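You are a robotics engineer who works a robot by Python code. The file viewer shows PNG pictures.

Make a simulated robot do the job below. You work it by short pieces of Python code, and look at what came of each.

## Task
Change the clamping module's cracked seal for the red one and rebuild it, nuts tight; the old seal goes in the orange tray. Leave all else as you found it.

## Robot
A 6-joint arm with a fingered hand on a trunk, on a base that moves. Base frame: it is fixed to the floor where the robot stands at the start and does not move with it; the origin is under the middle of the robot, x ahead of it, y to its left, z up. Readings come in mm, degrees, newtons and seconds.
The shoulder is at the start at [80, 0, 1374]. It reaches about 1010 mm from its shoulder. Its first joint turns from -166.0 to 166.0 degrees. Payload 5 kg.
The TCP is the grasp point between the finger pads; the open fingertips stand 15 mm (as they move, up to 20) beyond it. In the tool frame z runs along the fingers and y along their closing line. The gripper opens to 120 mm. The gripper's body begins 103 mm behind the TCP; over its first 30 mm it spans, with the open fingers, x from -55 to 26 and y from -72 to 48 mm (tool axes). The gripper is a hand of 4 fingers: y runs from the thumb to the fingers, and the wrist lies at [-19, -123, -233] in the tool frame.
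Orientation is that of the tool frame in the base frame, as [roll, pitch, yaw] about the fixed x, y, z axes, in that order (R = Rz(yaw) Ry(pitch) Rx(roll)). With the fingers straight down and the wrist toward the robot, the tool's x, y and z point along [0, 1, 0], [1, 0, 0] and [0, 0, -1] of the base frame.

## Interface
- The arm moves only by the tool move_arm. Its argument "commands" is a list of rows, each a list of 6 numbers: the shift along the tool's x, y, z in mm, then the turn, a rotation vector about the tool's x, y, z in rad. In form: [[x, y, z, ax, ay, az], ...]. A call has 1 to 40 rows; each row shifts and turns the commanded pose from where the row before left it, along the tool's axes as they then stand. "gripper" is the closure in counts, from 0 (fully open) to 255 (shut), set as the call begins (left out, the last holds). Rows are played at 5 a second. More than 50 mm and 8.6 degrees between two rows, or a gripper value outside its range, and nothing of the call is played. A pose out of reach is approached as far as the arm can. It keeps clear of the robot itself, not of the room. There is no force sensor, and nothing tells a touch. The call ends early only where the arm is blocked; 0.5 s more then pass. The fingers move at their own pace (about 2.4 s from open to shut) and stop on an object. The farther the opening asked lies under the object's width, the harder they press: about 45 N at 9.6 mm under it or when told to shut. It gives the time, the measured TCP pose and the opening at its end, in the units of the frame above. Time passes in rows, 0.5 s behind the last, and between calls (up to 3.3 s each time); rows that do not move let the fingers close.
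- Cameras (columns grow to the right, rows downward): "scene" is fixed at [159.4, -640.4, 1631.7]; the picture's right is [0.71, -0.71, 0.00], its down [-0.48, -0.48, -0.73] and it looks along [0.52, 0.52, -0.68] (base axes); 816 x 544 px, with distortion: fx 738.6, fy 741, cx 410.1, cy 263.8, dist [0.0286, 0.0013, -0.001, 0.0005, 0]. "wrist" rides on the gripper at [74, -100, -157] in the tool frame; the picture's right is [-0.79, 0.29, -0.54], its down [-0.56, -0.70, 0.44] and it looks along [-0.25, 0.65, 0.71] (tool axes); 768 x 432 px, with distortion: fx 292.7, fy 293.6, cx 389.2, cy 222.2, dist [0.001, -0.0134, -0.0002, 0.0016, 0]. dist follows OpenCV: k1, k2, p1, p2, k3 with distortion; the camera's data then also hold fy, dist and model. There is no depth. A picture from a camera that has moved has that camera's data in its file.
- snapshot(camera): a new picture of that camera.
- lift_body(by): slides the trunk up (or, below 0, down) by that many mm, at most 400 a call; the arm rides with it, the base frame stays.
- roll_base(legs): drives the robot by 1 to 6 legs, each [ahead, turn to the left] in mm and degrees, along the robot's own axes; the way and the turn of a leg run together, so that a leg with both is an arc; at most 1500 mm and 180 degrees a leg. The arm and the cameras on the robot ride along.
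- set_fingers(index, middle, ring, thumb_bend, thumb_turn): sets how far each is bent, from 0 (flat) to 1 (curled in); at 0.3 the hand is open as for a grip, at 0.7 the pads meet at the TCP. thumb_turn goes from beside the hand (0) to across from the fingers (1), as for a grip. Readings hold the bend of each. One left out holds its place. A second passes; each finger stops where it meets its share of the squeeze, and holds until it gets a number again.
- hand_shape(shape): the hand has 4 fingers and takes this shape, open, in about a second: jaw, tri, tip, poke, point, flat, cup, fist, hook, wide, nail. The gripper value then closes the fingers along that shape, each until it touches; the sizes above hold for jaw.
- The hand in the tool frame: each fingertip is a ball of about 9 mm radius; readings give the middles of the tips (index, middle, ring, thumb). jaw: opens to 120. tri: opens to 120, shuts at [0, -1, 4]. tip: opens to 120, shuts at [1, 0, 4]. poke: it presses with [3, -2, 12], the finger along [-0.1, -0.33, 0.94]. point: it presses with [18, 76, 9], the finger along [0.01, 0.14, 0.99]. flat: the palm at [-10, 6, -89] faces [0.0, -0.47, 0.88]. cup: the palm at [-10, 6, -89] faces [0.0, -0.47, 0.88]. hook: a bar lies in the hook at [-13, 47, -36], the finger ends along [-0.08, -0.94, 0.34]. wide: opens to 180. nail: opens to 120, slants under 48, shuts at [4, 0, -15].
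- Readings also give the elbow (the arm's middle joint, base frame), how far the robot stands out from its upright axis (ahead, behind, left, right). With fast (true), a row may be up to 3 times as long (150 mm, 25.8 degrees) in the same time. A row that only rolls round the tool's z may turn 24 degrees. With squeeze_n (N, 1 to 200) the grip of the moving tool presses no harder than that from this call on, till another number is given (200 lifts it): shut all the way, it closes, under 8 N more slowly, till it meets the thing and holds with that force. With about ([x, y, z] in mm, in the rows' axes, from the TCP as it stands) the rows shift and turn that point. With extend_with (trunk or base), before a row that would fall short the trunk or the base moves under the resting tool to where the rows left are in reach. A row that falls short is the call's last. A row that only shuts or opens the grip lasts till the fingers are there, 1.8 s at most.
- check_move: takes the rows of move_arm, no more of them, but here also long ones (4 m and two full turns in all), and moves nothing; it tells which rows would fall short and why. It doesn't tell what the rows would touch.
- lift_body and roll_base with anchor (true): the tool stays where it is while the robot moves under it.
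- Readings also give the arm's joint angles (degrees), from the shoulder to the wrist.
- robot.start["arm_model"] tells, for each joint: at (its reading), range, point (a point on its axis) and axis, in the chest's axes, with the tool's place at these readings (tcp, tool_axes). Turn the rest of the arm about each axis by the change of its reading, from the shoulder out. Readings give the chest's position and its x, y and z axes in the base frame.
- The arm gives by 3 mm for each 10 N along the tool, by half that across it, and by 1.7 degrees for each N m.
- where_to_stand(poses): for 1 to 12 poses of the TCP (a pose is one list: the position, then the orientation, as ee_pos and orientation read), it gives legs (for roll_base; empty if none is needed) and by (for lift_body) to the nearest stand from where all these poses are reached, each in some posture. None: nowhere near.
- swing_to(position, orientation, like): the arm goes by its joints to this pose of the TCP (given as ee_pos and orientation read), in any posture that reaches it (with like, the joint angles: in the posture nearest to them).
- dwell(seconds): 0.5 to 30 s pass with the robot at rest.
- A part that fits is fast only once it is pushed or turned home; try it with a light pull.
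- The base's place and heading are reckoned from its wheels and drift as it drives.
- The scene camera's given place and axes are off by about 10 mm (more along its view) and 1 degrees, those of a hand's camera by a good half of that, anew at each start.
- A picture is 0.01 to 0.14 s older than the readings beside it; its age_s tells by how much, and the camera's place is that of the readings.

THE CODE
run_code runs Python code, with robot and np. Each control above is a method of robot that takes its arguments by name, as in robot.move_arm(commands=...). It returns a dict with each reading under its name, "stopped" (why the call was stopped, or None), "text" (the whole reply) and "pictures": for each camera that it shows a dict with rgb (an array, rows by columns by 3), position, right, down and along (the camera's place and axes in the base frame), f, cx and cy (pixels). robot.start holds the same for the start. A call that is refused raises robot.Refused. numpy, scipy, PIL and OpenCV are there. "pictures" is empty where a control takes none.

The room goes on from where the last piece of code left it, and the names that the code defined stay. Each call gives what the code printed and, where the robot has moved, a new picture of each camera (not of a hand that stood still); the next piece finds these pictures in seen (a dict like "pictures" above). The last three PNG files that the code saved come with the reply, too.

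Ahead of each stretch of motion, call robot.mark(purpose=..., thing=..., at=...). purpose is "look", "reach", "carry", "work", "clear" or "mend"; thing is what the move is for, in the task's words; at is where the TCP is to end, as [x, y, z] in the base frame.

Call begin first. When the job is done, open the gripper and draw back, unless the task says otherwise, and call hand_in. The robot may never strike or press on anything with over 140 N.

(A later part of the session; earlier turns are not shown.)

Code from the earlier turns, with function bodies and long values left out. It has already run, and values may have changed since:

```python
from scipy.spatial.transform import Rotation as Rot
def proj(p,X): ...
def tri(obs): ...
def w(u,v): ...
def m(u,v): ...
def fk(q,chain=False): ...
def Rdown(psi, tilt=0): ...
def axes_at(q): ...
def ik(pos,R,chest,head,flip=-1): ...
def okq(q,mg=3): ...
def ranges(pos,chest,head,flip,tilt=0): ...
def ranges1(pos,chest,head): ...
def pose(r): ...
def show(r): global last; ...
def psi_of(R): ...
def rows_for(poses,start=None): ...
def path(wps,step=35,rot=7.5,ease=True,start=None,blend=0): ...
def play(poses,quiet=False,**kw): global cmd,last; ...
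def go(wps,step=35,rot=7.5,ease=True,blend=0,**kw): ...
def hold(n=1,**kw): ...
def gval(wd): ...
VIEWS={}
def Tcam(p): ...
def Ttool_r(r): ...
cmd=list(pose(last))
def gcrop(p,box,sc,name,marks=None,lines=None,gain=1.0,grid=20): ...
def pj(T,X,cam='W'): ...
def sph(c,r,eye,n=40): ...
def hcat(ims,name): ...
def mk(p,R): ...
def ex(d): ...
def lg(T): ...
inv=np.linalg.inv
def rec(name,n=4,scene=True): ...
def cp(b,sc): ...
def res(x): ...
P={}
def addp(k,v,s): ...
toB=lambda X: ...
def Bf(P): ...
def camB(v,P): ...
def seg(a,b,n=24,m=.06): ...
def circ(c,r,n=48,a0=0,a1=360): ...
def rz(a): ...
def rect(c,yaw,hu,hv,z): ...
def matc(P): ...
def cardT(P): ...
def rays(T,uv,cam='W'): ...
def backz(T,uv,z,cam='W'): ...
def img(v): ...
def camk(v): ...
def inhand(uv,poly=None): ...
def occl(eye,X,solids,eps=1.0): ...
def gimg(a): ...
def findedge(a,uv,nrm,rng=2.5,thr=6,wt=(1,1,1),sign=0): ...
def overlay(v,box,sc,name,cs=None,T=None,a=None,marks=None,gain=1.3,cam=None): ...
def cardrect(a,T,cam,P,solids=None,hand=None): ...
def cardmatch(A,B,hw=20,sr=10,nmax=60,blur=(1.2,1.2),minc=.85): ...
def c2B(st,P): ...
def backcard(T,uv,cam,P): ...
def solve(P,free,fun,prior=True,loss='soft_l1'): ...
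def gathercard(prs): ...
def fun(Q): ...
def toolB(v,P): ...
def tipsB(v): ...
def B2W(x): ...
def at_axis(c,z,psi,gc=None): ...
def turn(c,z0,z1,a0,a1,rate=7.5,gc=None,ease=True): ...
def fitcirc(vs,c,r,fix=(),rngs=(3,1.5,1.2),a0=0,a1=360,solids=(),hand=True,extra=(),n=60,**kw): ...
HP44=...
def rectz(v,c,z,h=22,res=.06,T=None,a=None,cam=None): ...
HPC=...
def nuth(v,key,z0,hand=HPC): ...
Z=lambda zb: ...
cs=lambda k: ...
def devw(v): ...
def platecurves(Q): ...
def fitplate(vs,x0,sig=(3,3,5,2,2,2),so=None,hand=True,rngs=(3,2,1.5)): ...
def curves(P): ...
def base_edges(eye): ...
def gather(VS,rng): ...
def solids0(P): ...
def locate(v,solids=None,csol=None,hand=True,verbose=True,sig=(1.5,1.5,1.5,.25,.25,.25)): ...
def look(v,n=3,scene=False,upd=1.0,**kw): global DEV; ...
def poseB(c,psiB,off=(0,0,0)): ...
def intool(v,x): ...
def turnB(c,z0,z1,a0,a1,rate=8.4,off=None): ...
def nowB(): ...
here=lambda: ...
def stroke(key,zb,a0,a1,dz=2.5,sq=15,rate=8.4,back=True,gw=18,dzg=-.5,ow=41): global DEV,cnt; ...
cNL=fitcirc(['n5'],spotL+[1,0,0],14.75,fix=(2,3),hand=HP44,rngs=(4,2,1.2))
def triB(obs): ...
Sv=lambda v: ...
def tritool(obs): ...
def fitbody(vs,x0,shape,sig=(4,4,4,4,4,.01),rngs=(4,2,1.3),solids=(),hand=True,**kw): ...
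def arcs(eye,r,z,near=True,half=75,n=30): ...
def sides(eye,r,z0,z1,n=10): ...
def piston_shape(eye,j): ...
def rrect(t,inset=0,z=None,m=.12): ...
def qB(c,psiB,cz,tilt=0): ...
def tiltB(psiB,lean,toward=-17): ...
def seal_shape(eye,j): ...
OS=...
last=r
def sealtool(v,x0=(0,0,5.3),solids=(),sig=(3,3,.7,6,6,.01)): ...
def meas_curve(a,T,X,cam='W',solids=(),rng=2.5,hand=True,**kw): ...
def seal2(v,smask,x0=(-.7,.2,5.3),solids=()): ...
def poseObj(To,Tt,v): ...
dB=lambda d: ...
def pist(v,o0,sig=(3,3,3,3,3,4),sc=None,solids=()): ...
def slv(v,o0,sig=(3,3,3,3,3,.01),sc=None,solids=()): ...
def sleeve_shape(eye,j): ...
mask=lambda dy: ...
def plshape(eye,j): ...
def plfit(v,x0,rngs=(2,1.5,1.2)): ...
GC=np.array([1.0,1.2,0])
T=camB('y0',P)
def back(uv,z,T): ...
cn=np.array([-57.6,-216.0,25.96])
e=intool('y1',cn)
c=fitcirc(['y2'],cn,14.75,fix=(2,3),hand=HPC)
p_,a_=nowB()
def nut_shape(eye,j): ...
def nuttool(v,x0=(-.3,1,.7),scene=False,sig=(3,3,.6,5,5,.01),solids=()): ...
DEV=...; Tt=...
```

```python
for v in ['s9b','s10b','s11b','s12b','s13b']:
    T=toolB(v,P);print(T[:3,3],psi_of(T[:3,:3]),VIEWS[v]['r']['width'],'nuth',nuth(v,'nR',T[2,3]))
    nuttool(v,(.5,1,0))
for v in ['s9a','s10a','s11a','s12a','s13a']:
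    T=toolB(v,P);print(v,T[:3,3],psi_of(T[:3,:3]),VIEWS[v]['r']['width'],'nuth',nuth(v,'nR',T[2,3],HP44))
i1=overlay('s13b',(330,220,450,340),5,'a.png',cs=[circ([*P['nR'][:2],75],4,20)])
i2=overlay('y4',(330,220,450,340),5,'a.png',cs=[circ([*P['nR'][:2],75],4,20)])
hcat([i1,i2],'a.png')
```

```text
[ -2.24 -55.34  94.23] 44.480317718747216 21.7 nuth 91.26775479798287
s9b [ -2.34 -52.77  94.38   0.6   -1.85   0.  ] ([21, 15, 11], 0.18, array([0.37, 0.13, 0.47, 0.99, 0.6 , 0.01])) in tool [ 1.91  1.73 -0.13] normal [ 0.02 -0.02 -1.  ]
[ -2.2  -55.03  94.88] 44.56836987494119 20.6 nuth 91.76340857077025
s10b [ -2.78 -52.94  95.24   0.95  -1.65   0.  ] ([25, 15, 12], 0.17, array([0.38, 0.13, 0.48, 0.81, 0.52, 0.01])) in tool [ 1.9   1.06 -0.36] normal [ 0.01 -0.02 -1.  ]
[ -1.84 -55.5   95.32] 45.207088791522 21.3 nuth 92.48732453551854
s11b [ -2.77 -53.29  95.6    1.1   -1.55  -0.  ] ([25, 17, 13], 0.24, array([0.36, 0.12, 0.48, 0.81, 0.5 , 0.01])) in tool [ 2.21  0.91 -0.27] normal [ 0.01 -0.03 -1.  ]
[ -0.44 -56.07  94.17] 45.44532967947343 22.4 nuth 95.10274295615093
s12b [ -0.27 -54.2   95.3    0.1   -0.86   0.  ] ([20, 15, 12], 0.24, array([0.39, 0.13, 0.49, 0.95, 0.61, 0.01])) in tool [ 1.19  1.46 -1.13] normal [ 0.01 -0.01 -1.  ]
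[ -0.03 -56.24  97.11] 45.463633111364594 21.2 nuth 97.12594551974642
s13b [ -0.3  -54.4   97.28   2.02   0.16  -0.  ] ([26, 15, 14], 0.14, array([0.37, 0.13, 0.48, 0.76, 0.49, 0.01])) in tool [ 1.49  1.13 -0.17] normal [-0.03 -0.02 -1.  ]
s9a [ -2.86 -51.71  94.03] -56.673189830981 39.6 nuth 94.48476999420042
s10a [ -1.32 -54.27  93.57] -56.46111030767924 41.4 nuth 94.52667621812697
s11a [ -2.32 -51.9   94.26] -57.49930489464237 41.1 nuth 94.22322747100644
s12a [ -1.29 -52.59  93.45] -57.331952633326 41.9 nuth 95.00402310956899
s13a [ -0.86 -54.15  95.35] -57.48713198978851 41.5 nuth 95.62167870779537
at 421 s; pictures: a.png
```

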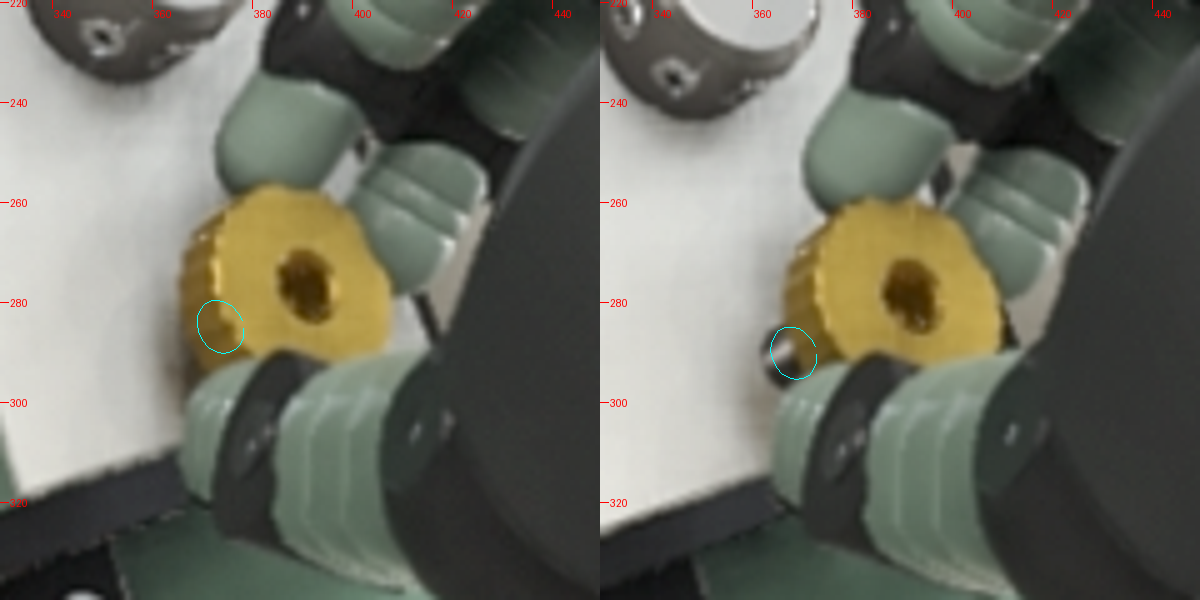

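```python
go([(cmd[0]+dB([-.55,.4,-2]),cmd[1]),(cmd[0]+dB([-.55,.4,-6]),cmd[1])],step=3,quiet=True)
look('y5',n=2,hand=HPC,upd=0)
o5,Tt5=nuttool('y5',(.35,.4,-.1))
overlay('y5',(330,220,450,340),7,'a.png',cs=fitbody.cs(0))
if o5[2]<101 and abs(Tt5[2,2])>.997:
    go([(cmd[0]+dB([0,0,94.6-o5[2]]),cmd[1])],step=3)
    look('y6',n=2,hand=HPC,upd=0)
    o6,Tt6=nuttool('y6',(.35,.4,-.1));print(nuth('y6','nR',95.4))
    overlay('y6',(330,220,450,340),7,'b.png',cs=fitbody.cs(0))
```

```text
y5 dev [-7.92 -3.75 -4.06] [-0.02 -0.02  0.14] vs reading [-0.21  1.38 -1.42] sd [0.1  0.07 0.19] n 88 51 med 0.04 TCP_B [ -0.21 -54.3   99.3 ]
y5 [ -0.63 -54.13  99.88   0.36  -1.22  -0.  ] ([26, 12, 13], 0.23, array([0.38, 0.13, 0.5 , 0.8 , 0.52, 0.01])) in tool [ 0.41 -0.18 -0.57] normal [ 0.01 -0.02 -1.  ]
t 422.8 pos [ 659.9 -286.1  917.9] psi 28.2 dpos [-6.42 -3.72 -2.71] drot [-0.06  0.03 -0.17] w 19.3 tips [[11.7, 17.6, 5.2], [-12.4, 17.5, 4.5], [-33.2, -5.0, -78.5], [-0.5, -21.9, 3.4]] q [8.8, 9.6, 0.0, 87.4, 34.0, -82.3, -67.4] chest [141.9, -39.0, 1543.8]
y6 dev [-7.72 -3.75 -2.98] [-0.06 -0.01  0.13] vs reading [ 0.59 -1.16  0.27] sd [0.1  0.07 0.19] n 86 51 med 0.04 TCP_B [ -0.03 -54.24  95.11]
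y6 [ -0.04 -53.75  95.24   1.62  -1.59  -0.  ] ([26, 15, 14], 0.2, array([0.37, 0.12, 0.48, 0.82, 0.52, 0.01])) in tool [ 0.36  0.34 -0.13] normal [-0.   -0.04 -1.  ]
95.06494770481754
at 423 s; pictures: scene, wrist, a.png, b.png
```

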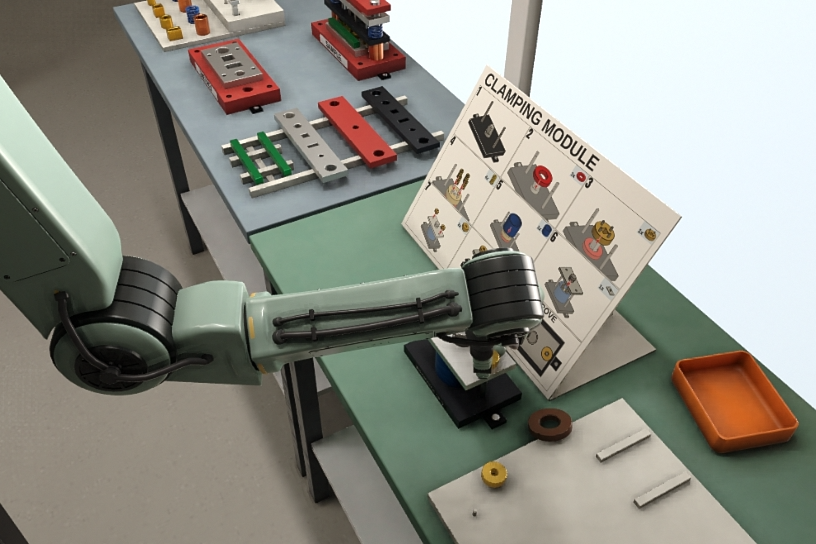

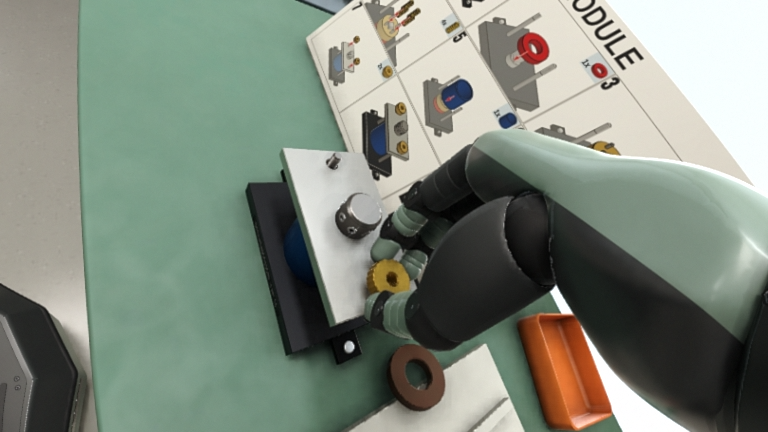

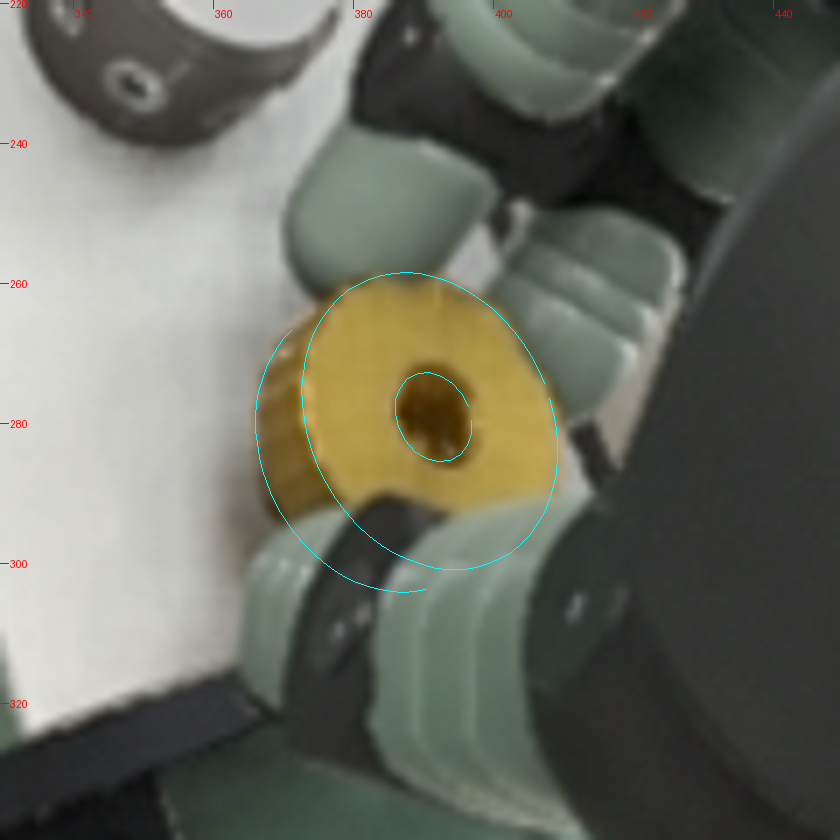

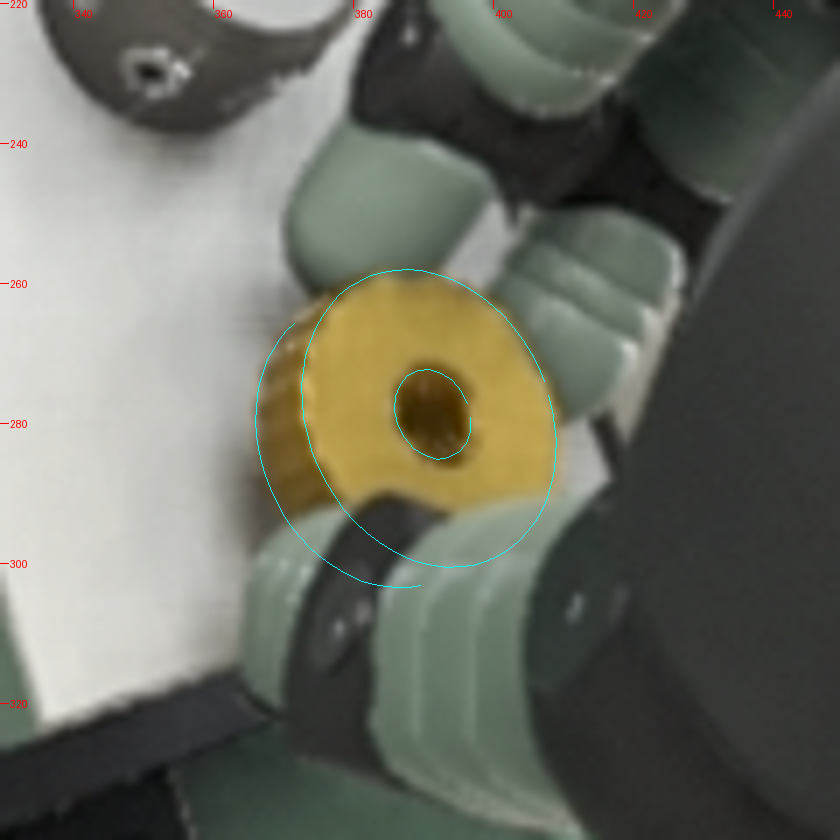

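```python
for k in range(1,29):
    try: print(k,devw('s%da'%k),devw('s%db'%k),toolB('s%da'%k,P)[:3,3],toolB('s%db'%k,P)[:3,3])
    except Exception as e: pass
robot.mark(purpose='work',thing='right nut',at=list(B2W([*P['nR'][:2],91])))
GC=np.array([.3,.7,0])
SOL=[('b',(0,0),40,70,66,76),('c',(0,0),38,15,70),('c',cNL,17,10,27),('c',(0,53.6),6,15,88),('c',(0,-53.6),17,15,98),('c',OS[:2],30,0,28),('c',(0,0),17,76,98)]
p_,a_=nowB();print(p_,a_)
play(turnB(P['nR'],p_[2],p_[2]-.8,45,-57))
look('t0b',n=2,hand=HPC,upd=0)
print(nuth('t0b','nR',95));o6,Tt6=nuttool('t0b',(.35,.4,-.1))
overlay('t0b',(330,220,450,340),7,'b.png',cs=fitbody.cs(0))
```

```text
1 [ 1.49  2.15 -0.6 ] [-2.85  1.15 -1.65] [ -0.85 -49.99  90.12] [ -4.01 -54.12  90.76]
2 [-0.34  1.45 -1.19] [-1.55  0.7  -1.82] [ -2.4  -51.18  89.92] [ -2.64 -54.18  90.99]
3 [ 0.07  0.77 -0.95] [-2.17 -0.34 -2.33] [ -1.82 -51.72  90.51] [ -2.91 -55.36  91.13]
4 [-0.59  1.25 -0.46] [-1.28  0.32 -1.46] [ -2.59 -51.46  91.4 ] [ -2.25 -54.48  92.4 ]
5 [-0.46  1.51  0.37] [ 0.07 -1.9  -0.97] [ -2.54 -51.16  92.67] [ -0.32 -56.22  93.33]
6 [-1.25  1.71  1.78] [-1.78 -0.02  0.68] [ -3.36 -51.19  94.33] [ -2.64 -54.94  95.23]
7 [-1.93  1.44  1.16] [-1.72 -0.67  0.21] [ -3.93 -51.65  92.48] [ -2.39 -55.55  94.04]
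8 [-1.5   1.1   1.77] [-3.48 -0.01  0.54] [ -2.2  -51.89  93.64] [ -3.05 -55.46  94.92]
9 [-2.29  1.42  2.17] [-2.88 -0.18 -0.12] [ -2.86 -51.71  94.03] [ -2.24 -55.34  94.23]
10 [-2.11 -1.31  1.71] [-3.31  0.28  0.53] [ -1.32 -54.27  93.57] [ -2.2  -55.03  94.88]
11 [-2.91  0.78  2.2 ] [-3.63 -0.71  0.77] [ -2.32 -51.9   94.26] [ -1.84 -55.5   95.32]
12 [-2.4  -0.22  1.16] [-2.74 -1.7  -0.62] [ -1.29 -52.59  93.45] [ -0.44 -56.07  94.17]
13 [-2.66 -1.42  1.76] [-2.61 -1.57  1.01] [ -0.86 -54.15  95.35] [ -0.03 -56.24  97.11]
14 [-4.38 -2.64  2.09] [-4.87 -2.21  1.62] [-0.5  53.39 92.42] [ 0.27 52.36 92.35]
15 [-4.52 -2.98  2.16] [-4.77 -2.63  1.23] [-0.89 53.43 90.95] [ 0.44 52.38 90.52]
16 [-4.96 -2.13  2.36] [-5.45 -2.89  1.24] [-1.63 54.49 91.04] [ 0.3  51.57 90.41]
17 [-4.97 -2.52  1.87] [-5.48 -2.82  1.24] [-1.09 53.76 90.8 ] [ 0.31 51.77 90.67]
18 [-5.59 -2.64  1.05] [-5.88 -2.9   0.7 ] [-1.58 53.61 90.43] [ 0.36 51.84 90.59]
19 [-5.28 -2.58  0.2 ] [-6.35 -3.04 -0.61] [-0.9  54.01 90.57] [-0.12 51.53 90.26]
20 [-4.99 -2.73 -0.33] [-5.54 -2.82 -0.83] [-0.64 53.91 91.46] [ 0.34 52.01 91.45]
21 [-6.12 -2.75 -0.66] [-6.05 -3.1  -1.43] [-1.97 53.61 92.09] [ 0.61 51.86 91.81]
22 [-6.95 -3.59 -1.83] [-6.89 -4.12 -2.26] [-1.85 52.82 91.69] [ 0.69 51.44 91.76]
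23 [-7.06 -2.82 -1.28] [-7.73 -3.01 -2.46] [-1.58 54.32 93.53] [-0.01 52.01 92.85]
24 [-7.07 -2.41 -1.59] [-8.14 -3.58 -2.76] [-1.3  54.47 93.47] [-0.04 51.   92.8 ]
25 [-7.01 -2.13 -2.28] [-7.62 -3.63 -3.47] [-1.11 54.4  93.33] [ 0.56 50.79 92.64]
26 [-8.13 -3.22 -4.14] [-8.3  -3.25 -4.62] [-1.79 52.73 92.36] [ 0.35 51.83 92.37]
27 [-7.71 -2.52 -4.04] [-8.42 -3.33 -5.93] [-1.03 54.39 94.27] [ 0.28 51.42 94.88]
28 [-9.37 -3.12 -3.73] [-8.93 -4.56 -3.96] [-2.43 53.05 95.31] [ 1.15 50.75 97.57]
[ -0.25 -54.36  94.33] 44.999999999999986
t 426.0 pos [ 658.  -286.3  917. ] psi -74.0 dpos [-8.56 -5.26 -2.81] drot [-0.3  -0.14 -0.37] w 20.2 tips [[11.7, 17.4, 5.2], [-10.8, 16.9, 4.2], [-33.2, -5.0, -78.5], [1.0, -21.7, 1.9]] q [-17.1, 3.4, 0.0, 94.9, -32.6, -79.6, 61.4] chest [141.7, -39.6, 1543.8]
t0b dev [-8.1  -4.03 -2.49] [-0.52  0.13  0.19] vs reading [ 0.79 -1.05 -0.32] sd [0.05 0.11 0.1 ] n 89 50 med 0.04 TCP_B [ -0.47 -53.26  94.8 ]
95.35534903989918
t0b [ -0.64 -53.7   94.64  -3.46  -7.06   0.  ] ([23, 13, 10], 0.27, array([0.08, 0.42, 0.51, 0.68, 0.91, 0.01])) in tool [-0.39  0.27  0.16] normal [-0.07 -0.11 -0.99]
at 426 s; pictures: scene, wrist, b.png
```

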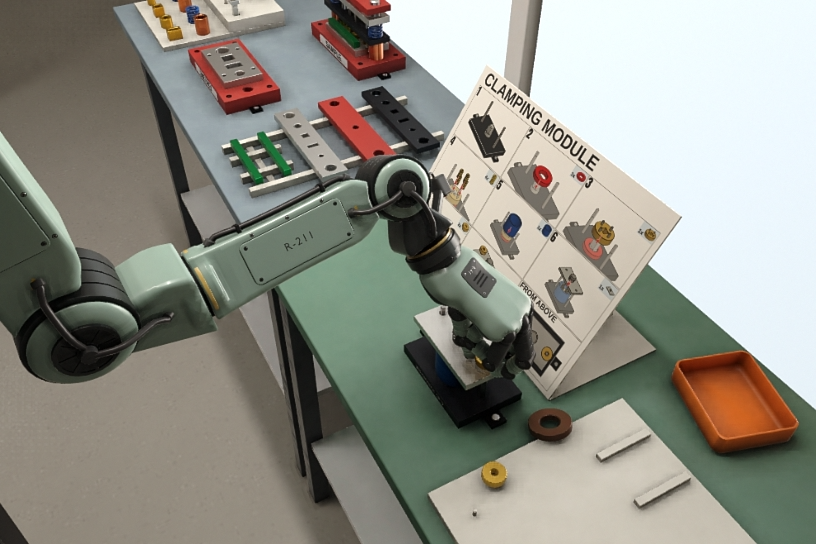

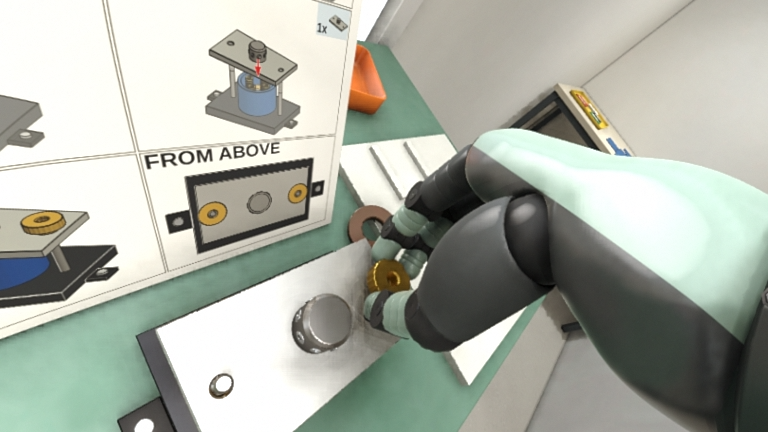

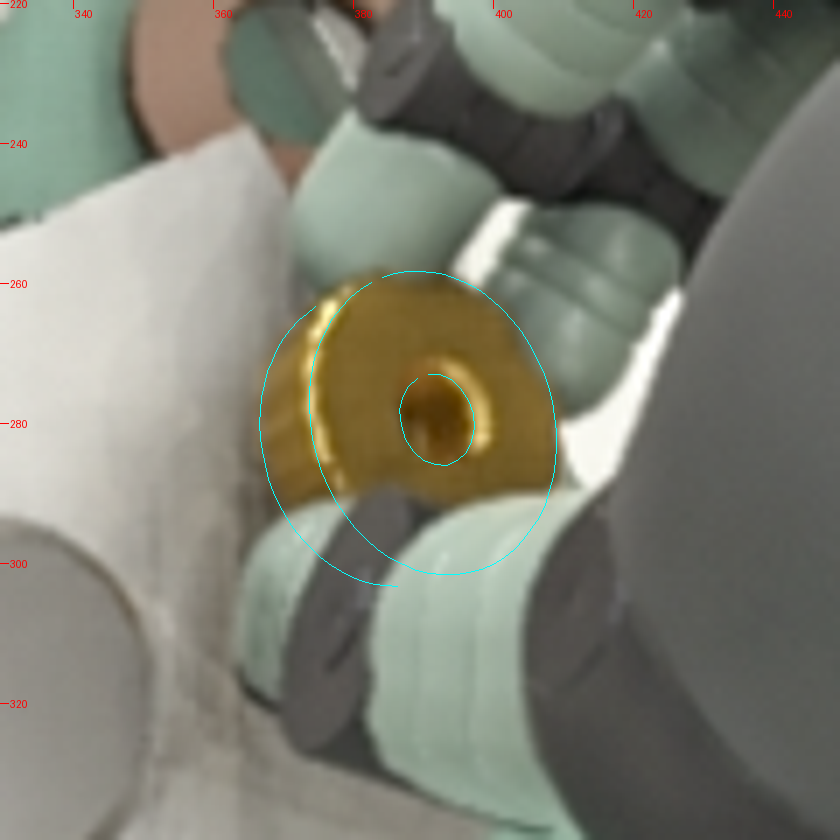

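```python
GC=np.array([.6,1.0,0]);tc=0;HH=[]
def tstroke(key,z,a0,a1,sq=15,gw=18,ow=41,dz=-.5,rate=8.4):
    global tc,DEV
    c=P[key];p_,a_n=nowB()
    play(here()+turnB(c,p_[2],z,a_n,a0),gripper=gval(ow),quiet=True)
    tc+=1;va='t%da'%tc;look(va,n=2,upd=.7,verbose=False);ha=nuth(va,key,z,HP44);z_=nowB()[0][2]
    play(here()+turnB(c,z_,z+dz,a0,a1,rate=rate),gripper=gval(gw) if gw else 255,squeeze_n=sq,quiet=True)
    vb='t%db'%tc;look(vb,n=2,upd=0,verbose=False);hb=nuth(vb,key,z+dz/2)
    print(tc,'t',last['t'],'h before %.2f after %.2f'%(ha,hb),'in tool',intool(va,[*c[:2],z]),'deva',devw(va),'devb',devw(vb),P['d'+vb][3:],'w',last['width'],last['stopped'])
    HH.append((key,tc,ha,hb));return ha,hb
z=95.0
for k in range(3):
    tstroke('nR',z,45,-57);z-=.35
    if last['stopped']: break
hcat([overlay('t%d%s'%(k,s),(330,220,450,340),3.3,'a.png',cs=[circ([*P['nR'][:2],95.4],14.75,40)]) for k,s in [(1,'a'),(3,'a'),(1,'b'),(3,'b')]],'a.png')
```

```text
1 t 434.3 h before 94.95 after 94.96 in tool [1.26 1.14 0.5 ] deva [-7.78 -4.44 -3.25] devb [-8.54 -3.67 -2.86] [-0.28  0.18  0.12] w 22.0 None
2 t 442.8 h before 94.66 after 96.94 in tool [ 0.57  1.56 -0.46] deva [-8.34 -4.49 -3.86] devb [-8.5  -4.05 -3.57] [-0.21  0.15  0.02] w 22.3 None
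3 t 451.3 h before 94.23 after 94.34 in tool [ 0.04  1.53 -0.53] deva [-8.92 -4.18 -4.26] devb [-8.53 -4.33 -3.99] [-0.32 -0.07  0.06] w 21.3 None
at 451 s; pictures: scene, wrist, a.png
```

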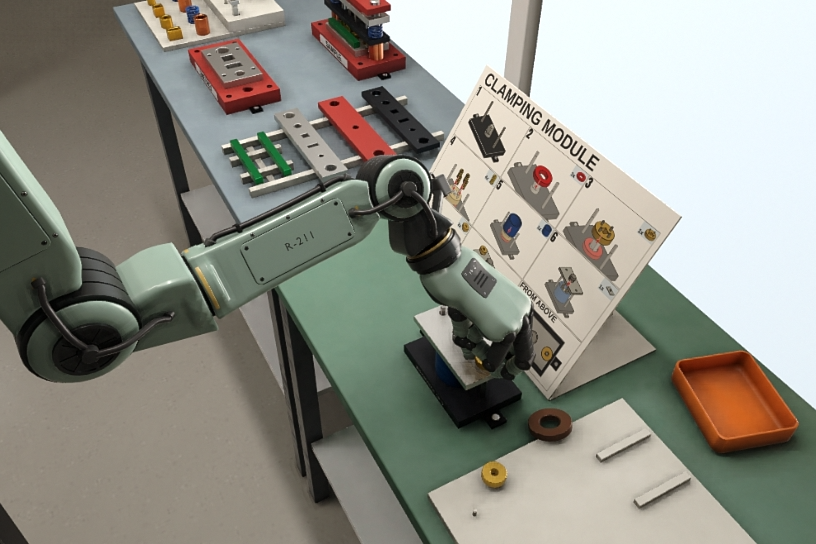

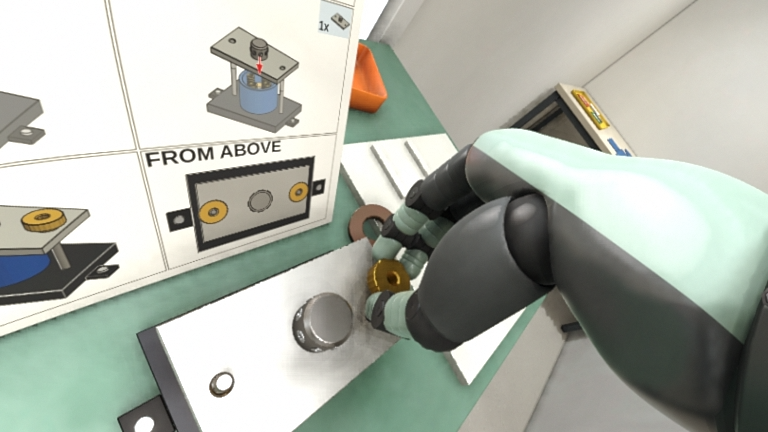

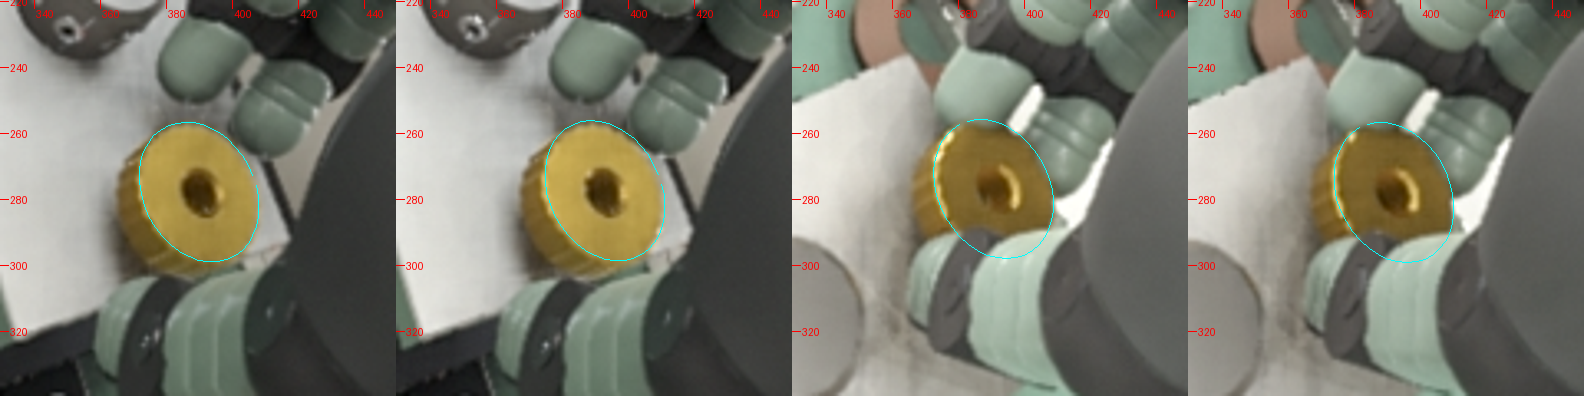

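```python
for k in range(5):
    tstroke('nR',z,45,-57);z-=.35
    if last['stopped']: break
print(z)
```

```text
4 t 460.0 h before 93.88 after 96.17 in tool [0.11 1.2  0.6 ] deva [-9.11 -3.91 -3.5 ] devb [-9.07 -3.74 -3.45] [ 0.03 -0.05  0.14] w 21.8 None
5 t 468.8 h before 93.51 after 93.57 in tool [ 1.21  0.8  -0.58] deva [-8.52 -4.45 -4.26] devb [-10.37  -3.83  -3.76] [-0.17 -0.2   0.43] w 23.5 None
6 t 477.2 h before 93.37 after 93.26 in tool [ 0.95  1.25 -0.69] deva [-8.72 -4.75 -4.77] devb [-9.44 -4.15 -4.39] [-0.11 -0.03  0.11] w 22.2 None
7 t 485.7 h before 92.91 after 94.87 in tool [0.14 1.52 0.41] deva [-9.38 -4.46 -4.15] devb [-9.26 -4.   -3.85] [-0.12  0.19  0.26] w 22.0 None
8 t 494.2 h before 92.61 after 92.58 in tool [ 0.75  1.72 -0.82] deva [-9.74 -4.99 -5.1 ] devb [-9.61 -4.78 -5.02] [-0.35 -0.19  0.07] w 21.1 None
92.20000000000005
at 494 s; pictures: scene, wrist
```

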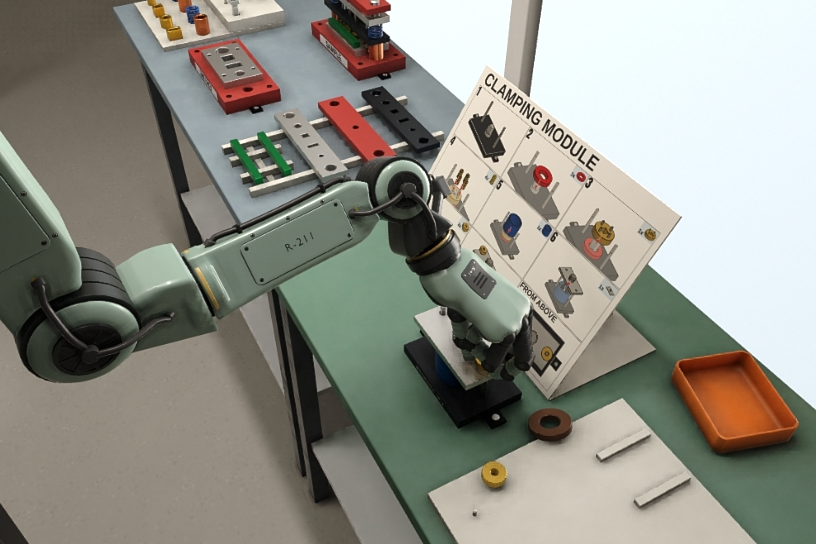

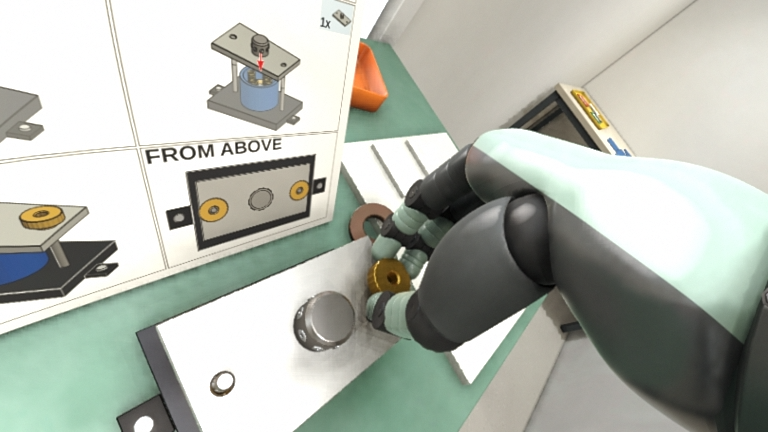

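```python
for k in range(4):
    tstroke('nR',z,45,-57);z-=.35
    if last['stopped']: break
print(z)
print([ (v,P['d'+v][3:].round(2),VIEWS[v]['r']['width']) for v in ['g2','g3','g4','h1','h2','s1b','s2b','s14b','s15b']])
```

```text
9 t 502.8 h before 92.05 after 94.35 in tool [ 0.1   1.13 -1.37] deva [-9.93 -4.46 -6.22] devb [-10.59  -4.17  -5.96] [-0.2  -0.15 -0.05] w 24.3 None
10 t 511.3 h before 91.86 after 91.73 in tool [ 1.18  1.59 -0.2 ] deva [-10.06  -5.36  -6.  ] devb [-10.71  -4.63  -5.93] [-0.32 -0.11  0.34] w 22.1 None
11 t 519.7 h before 91.56 after 91.53 in tool [0.17 2.03 0.75] deva [-11.1   -5.24  -5.2 ] devb [-11.04  -4.98  -4.89] [-0.33 -0.12  0.05] w 21.9 None
12 t 528.3 h before 91.25 after 91.27 in tool [ 0.7   0.04 -0.28] deva [-9.87 -4.84 -5.7 ] devb [-10.95  -4.34  -5.81] [-0.32  0.2  -0.11] w 25.8 None
90.80000000000007
[('g2', array([-0.36,  0.16, -0.15]), 20.2), ('g3', array([-0.14, -0.11, -0.15]), 43.5), ('g4', array([0.13, 0.1 , 0.05]), 43.8), ('h1', array([ 0.17,  0.02, -0.07]), 23.4), ('h2', array([-0.31, -0.08,  0.42]), 21.2), ('s1b', array([-0.01,  0.11,  0.38]), 22.5), ('s2b', array([-0.31, -0.21, -0.02]), 21.0), ('s14b', array([-0.29, -0.25,  0.16]), 19.5), ('s15b', array([-0.2 ,  0.26,  0.11]), 22.0)]
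at 528 s; pictures: scene, wrist
```

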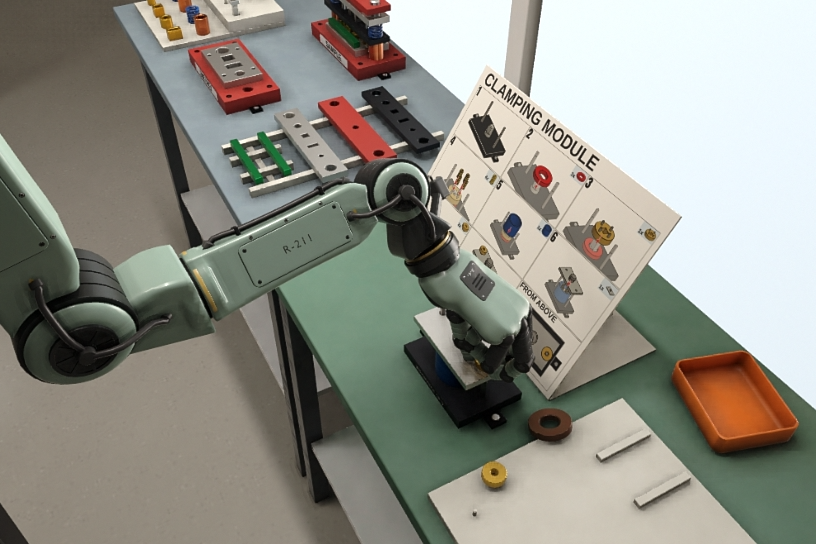

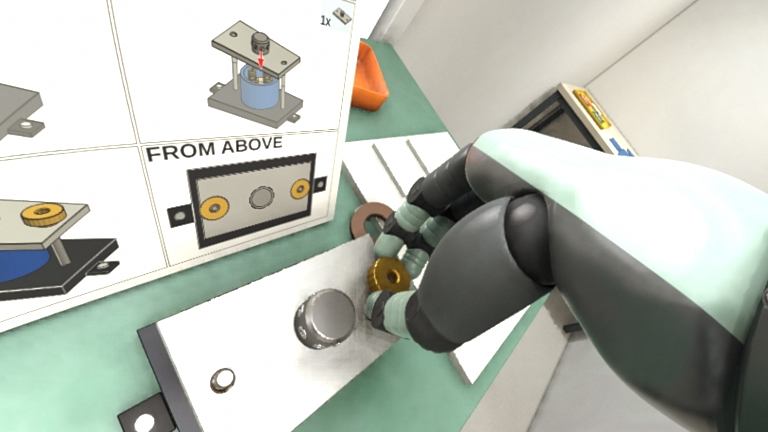

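```python
GC=np.array([.9,1.2,0])
tstroke('nR',90.8,45,-57,sq=36,gw=0,dz=-.4)
print(last['fingertips'],last['orientation'],np.degrees(Rot.from_matrix(pose(last)[1]@cmd[1].T).as_rotvec()))
hcat([overlay(v,(330,220,450,340),5,'a.png',cs=[circ([*P['nR'][:2],90.4],14.75,40)]) for v in ['t13a','t13b']],'a.png')
```

```text
13 t 536.8 h before 90.83 after 90.72 in tool [ 1.61  3.05 -0.97] deva [-11.44  -6.44  -6.59] devb [-13.23  -5.64  -6.82] [-0.11 -0.13  0.3 ] w 16.5 None
[[11.8, 19.4, 4.5], [-11.1, 18.3, 3.7], [-33.4, -4.7, -76.8], [3.3, -18.7, 3.0]] [-180.0, 0.2, 16.0] [-0.06  0.13 -0.37]
at 537 s; pictures: scene, wrist, a.png
```

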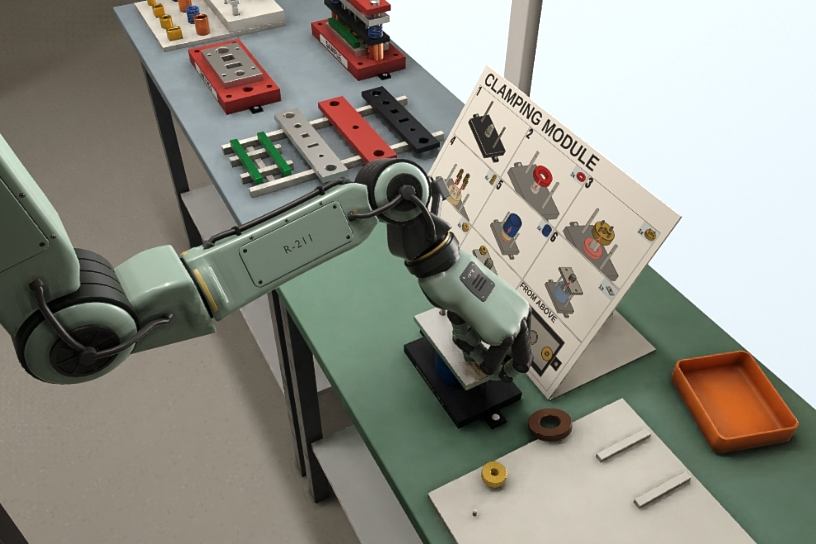

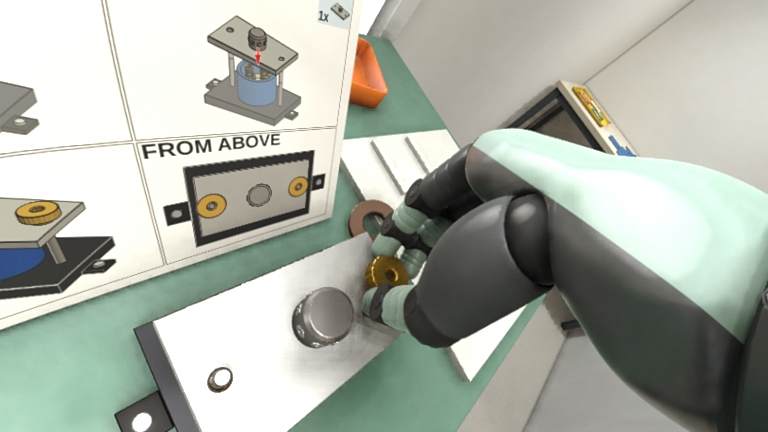

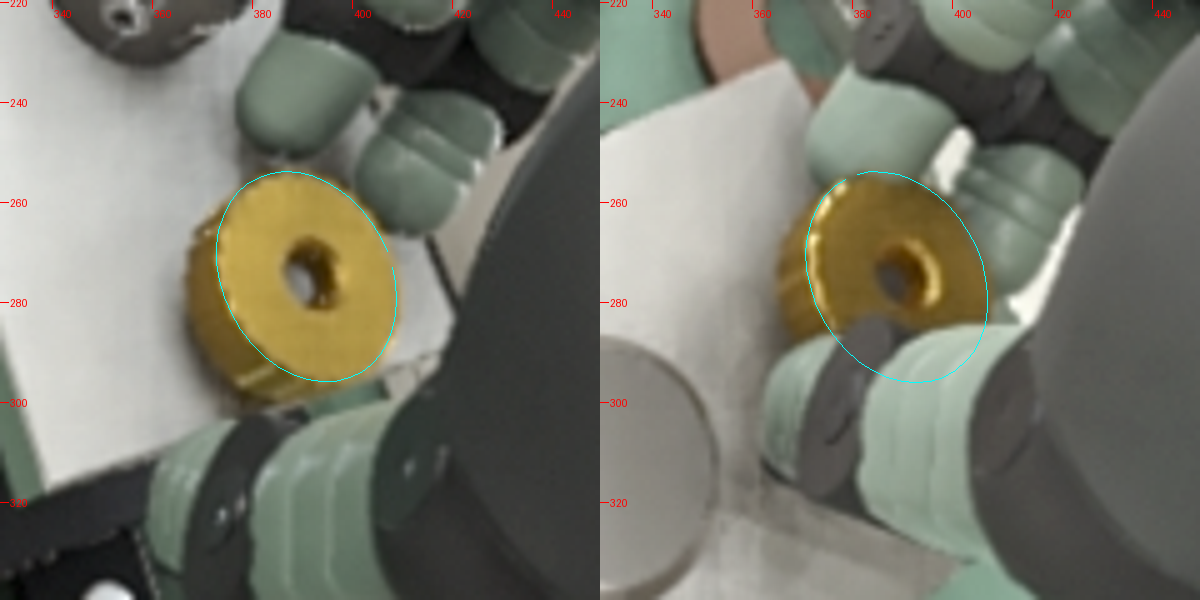

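```python
def regrip(key,z,a0,ow=41):
    global tc
    c=P[key];p_,a_n=nowB()
    play(here()+turnB(c,p_[2],z,a_n,a0),gripper=gval(ow),quiet=True)
    tc+=1;va='t%da'%tc;look(va,n=3,upd=.8,verbose=False);ha=nuth(va,key,z,HP44)
    print(tc,'open: h %.2f'%ha,'in tool',intool(va,[*c[:2],z]),'dev',devw(va),P['d'+va][3:]);return ha
def part(key,z,a0,a1,nm,first=False,sq=38,rate=7):
    c=P[key];z_=nowB()[0][2]
    kw=dict(gripper=255,squeeze_n=sq) if first else {}
    play((here() if first else [])+turnB(c,z_,z,a0,a1,rate=rate),quiet=True,**kw)
    look(nm,n=3,upd=0,verbose=False)
    print(nm,a1,'h %.2f'%nuth(nm,key,z),'dev',devw(nm),'rot',P['d'+nm][3:],'read',np.degrees(Rot.from_matrix(pose(last)[1]@cmd[1].T).as_rotvec()),'w',last['width'],last['fingertips'],last['stopped'])
regrip('nR',90.5,45)
part('nR',90.3,45,5,'f1',first=True)
hcat([overlay(v,(330,220,450,340),5,'a.png',cs=[circ([*P['nR'][:2],90.4],14.75,40)]) for v in ['t14a','f1']],'a.png')
```

```text
14 open: h 90.49 in tool [ 1.02  1.42 -0.12] dev [-11.19  -6.2   -6.41] [-0.05 -0.21  0.18]
f1 5 h 90.75 dev [-11.44  -5.37  -6.64] rot [-0.02  0.24  0.06] read [ 0.19 -0.1  -0.17] w 19.9 [[10.3, 18.7, 4.8], [-11.9, 17.5, 4.4], [-32.7, -4.1, -77.9], [-0.8, -20.5, 2.6]] None
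at 544 s; pictures: scene, wrist, a.png
```

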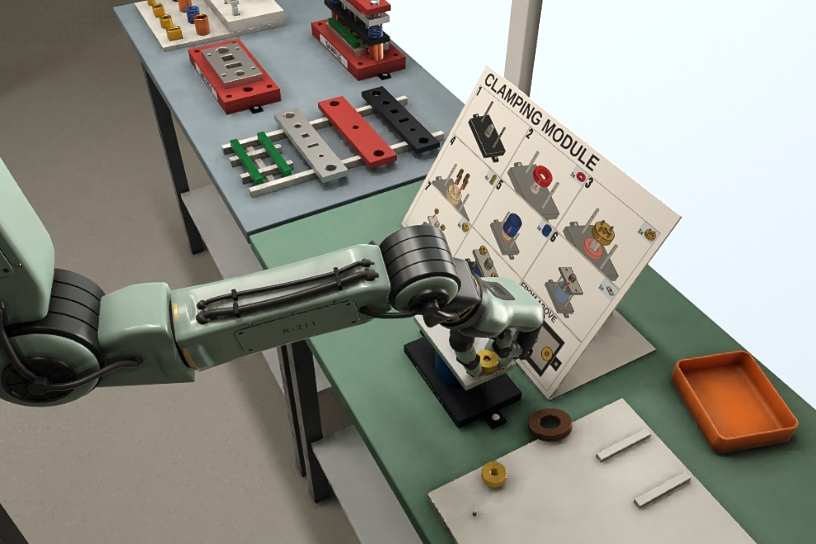

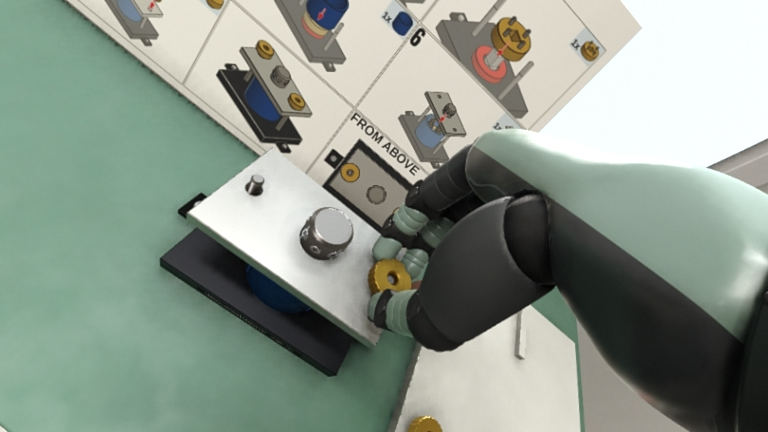

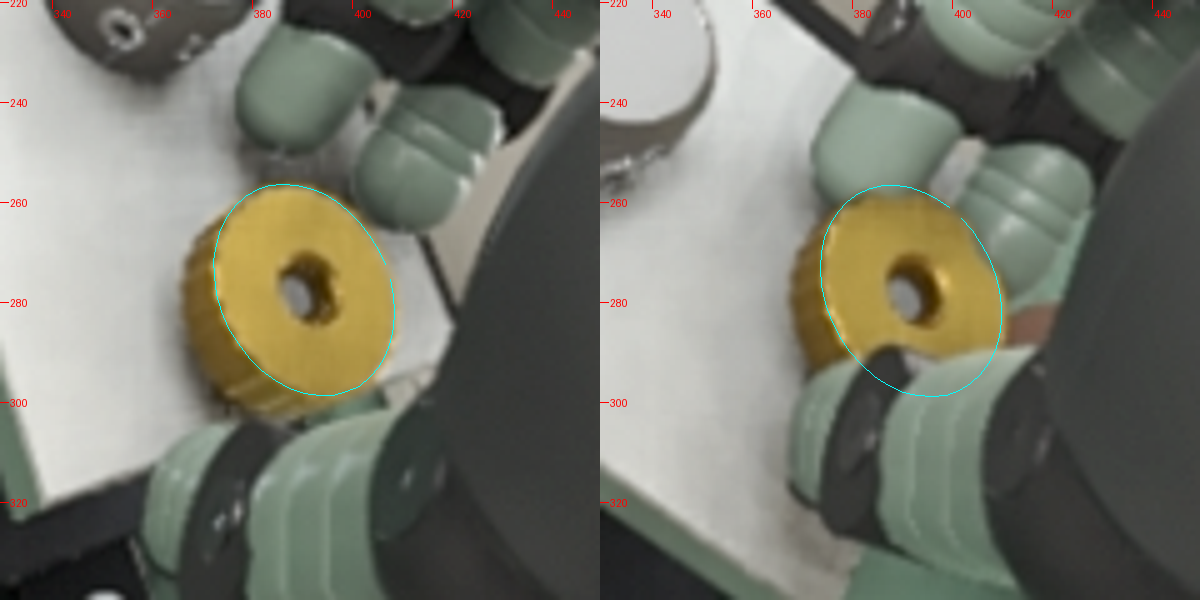

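```python
part('nR',90.2,5,-26,'f2')
if P['df2'][5]>-.5:
    part('nR',90.1,-26,-57,'f3')
hcat([overlay(v,(330,220,450,340),5,'a.png',cs=[circ([*P['nR'][:2],90.4],14.75,40)]) for v in ['f1','f2','f3'] if v in VIEWS],'a.png')
```

```text
f2 -26 h 90.43 dev [-11.44  -5.5   -6.27] rot [-0.19  0.02  0.26] read [-0.21 -0.28 -0.27] w 18.2 [[10.3, 18.7, 4.8], [-11.9, 17.5, 4.4], [-32.7, -4.1, -77.9], [0.1, -20.0, 3.2]] None
f3 -57 h 90.42 dev [-11.5   -5.97  -6.1 ] rot [-0.02  0.07  0.02] read [-0.01 -0.06 -0.07] w 17.1 [[11.7, 17.4, 4.6], [-11.0, 18.1, 4.4], [-32.7, -4.1, -77.9], [0.1, -20.0, 3.2]] None
at 547 s; pictures: scene, wrist, a.png
```

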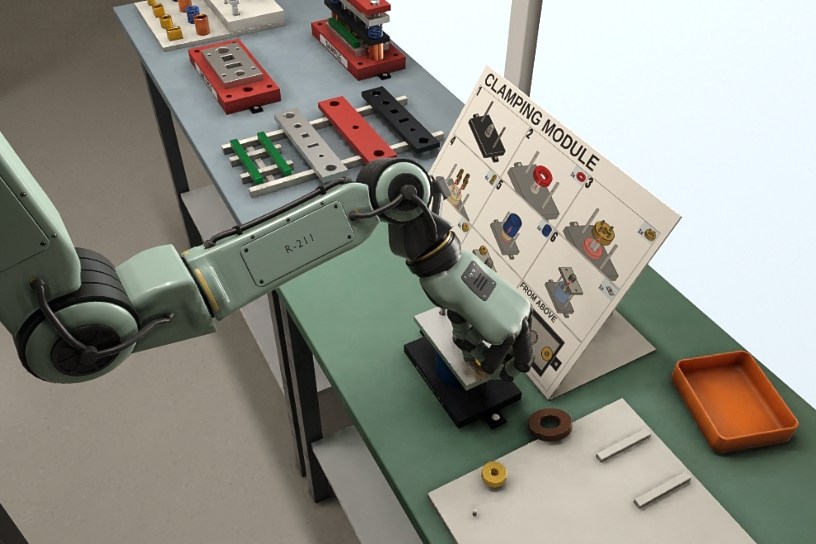

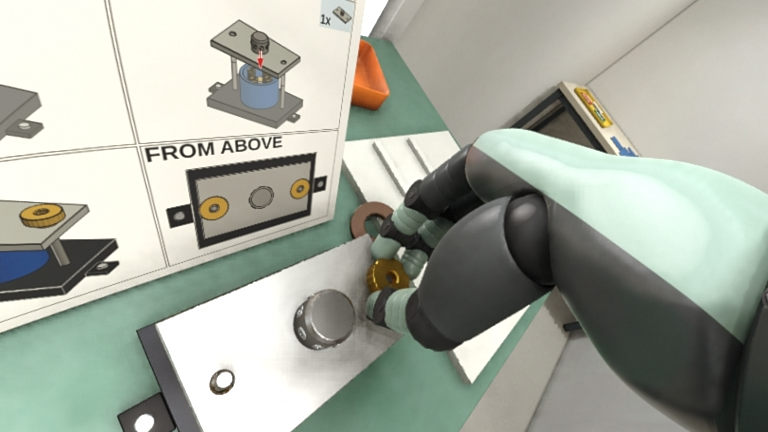

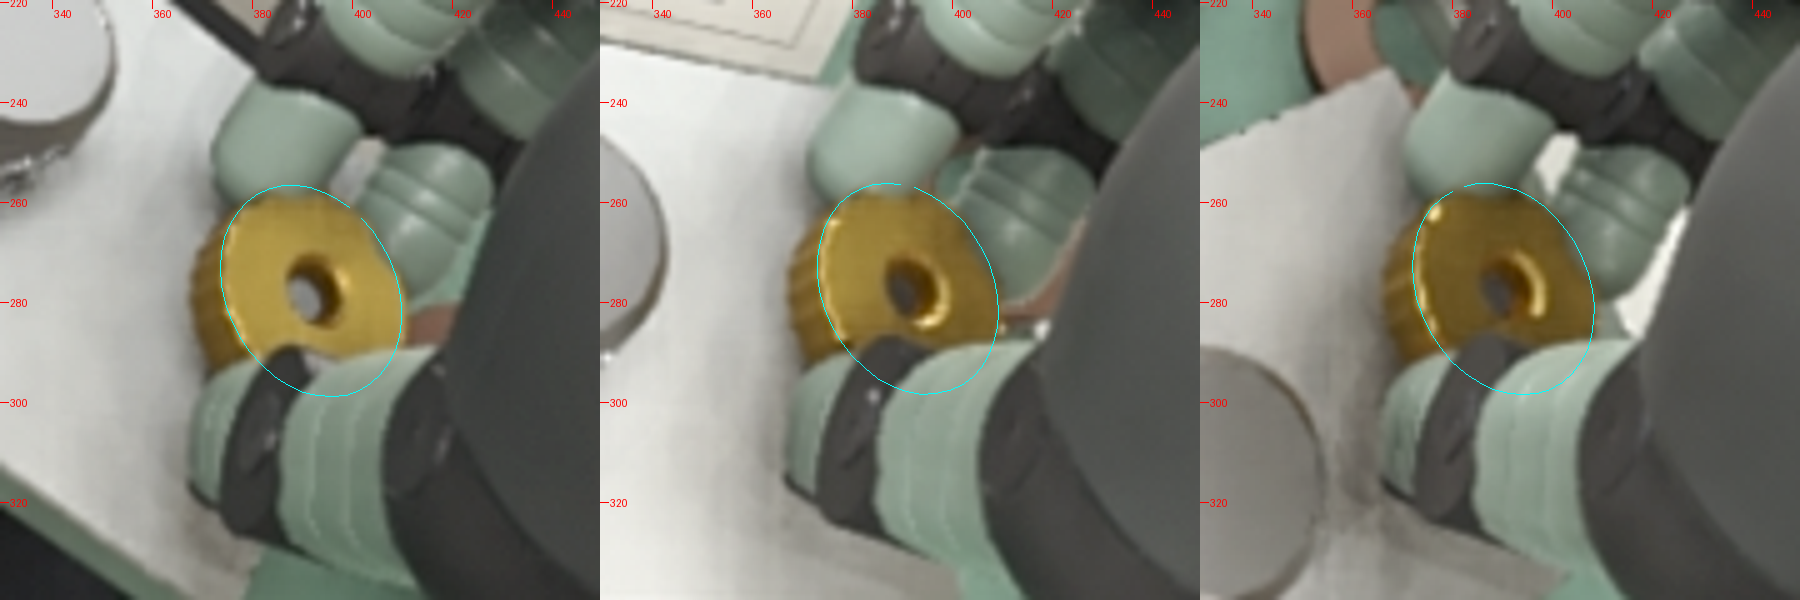

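```python
for v in ['g0','g1','g2','g3','g4','h1','h2','s1a','s2a']:
    T=toolB(v,P);w=VIEWS[v]['r']['width'];print(v,'psi %.1f'%psi_of(T[:3,:3]),w,'h %.2f'%nuth(v,'nR',90.4,HP44 if w>35 else HPC))
regrip('nR',90.2,45)
part('nR',90.0,45,10,'f4',first=True)
hcat([overlay(v,(330,220,450,340),5,'a.png',cs=[circ([*P['nR'][:2],90.4],14.75,40)]) for v in ['t14a','t15a','f4']],'a.png')
```

```text
g0 psi -55.3 42.8 h 90.74
g1 psi -55.1 17.9 h 89.17
g2 psi 42.8 20.2 h 87.25
g3 psi 42.8 43.5 h 90.71
g4 psi -55.4 43.8 h 90.34
h1 psi -55.3 23.4 h 91.52
h2 psi 42.2 21.2 h 88.17
s1a psi -56.7 41.1 h 90.59
s2a psi -56.6 41.7 h 90.72
15 open: h 90.10 in tool [ 0.85  2.39 -0.37] dev [-12.24  -6.68  -6.76] [-0.15  0.05  0.07]
f4 10 h 90.22 dev [-13.28  -6.61  -7.04] rot [-0.14  0.42 -0.17] read [ 0.29 -0.09  0.13] w 18.9 [[13.2, 18.2, 3.7], [-15.1, 16.7, 3.2], [-33.0, -5.7, -77.9], [-2.5, -20.4, 2.1]] None
at 554 s; pictures: scene, wrist, a.png
```

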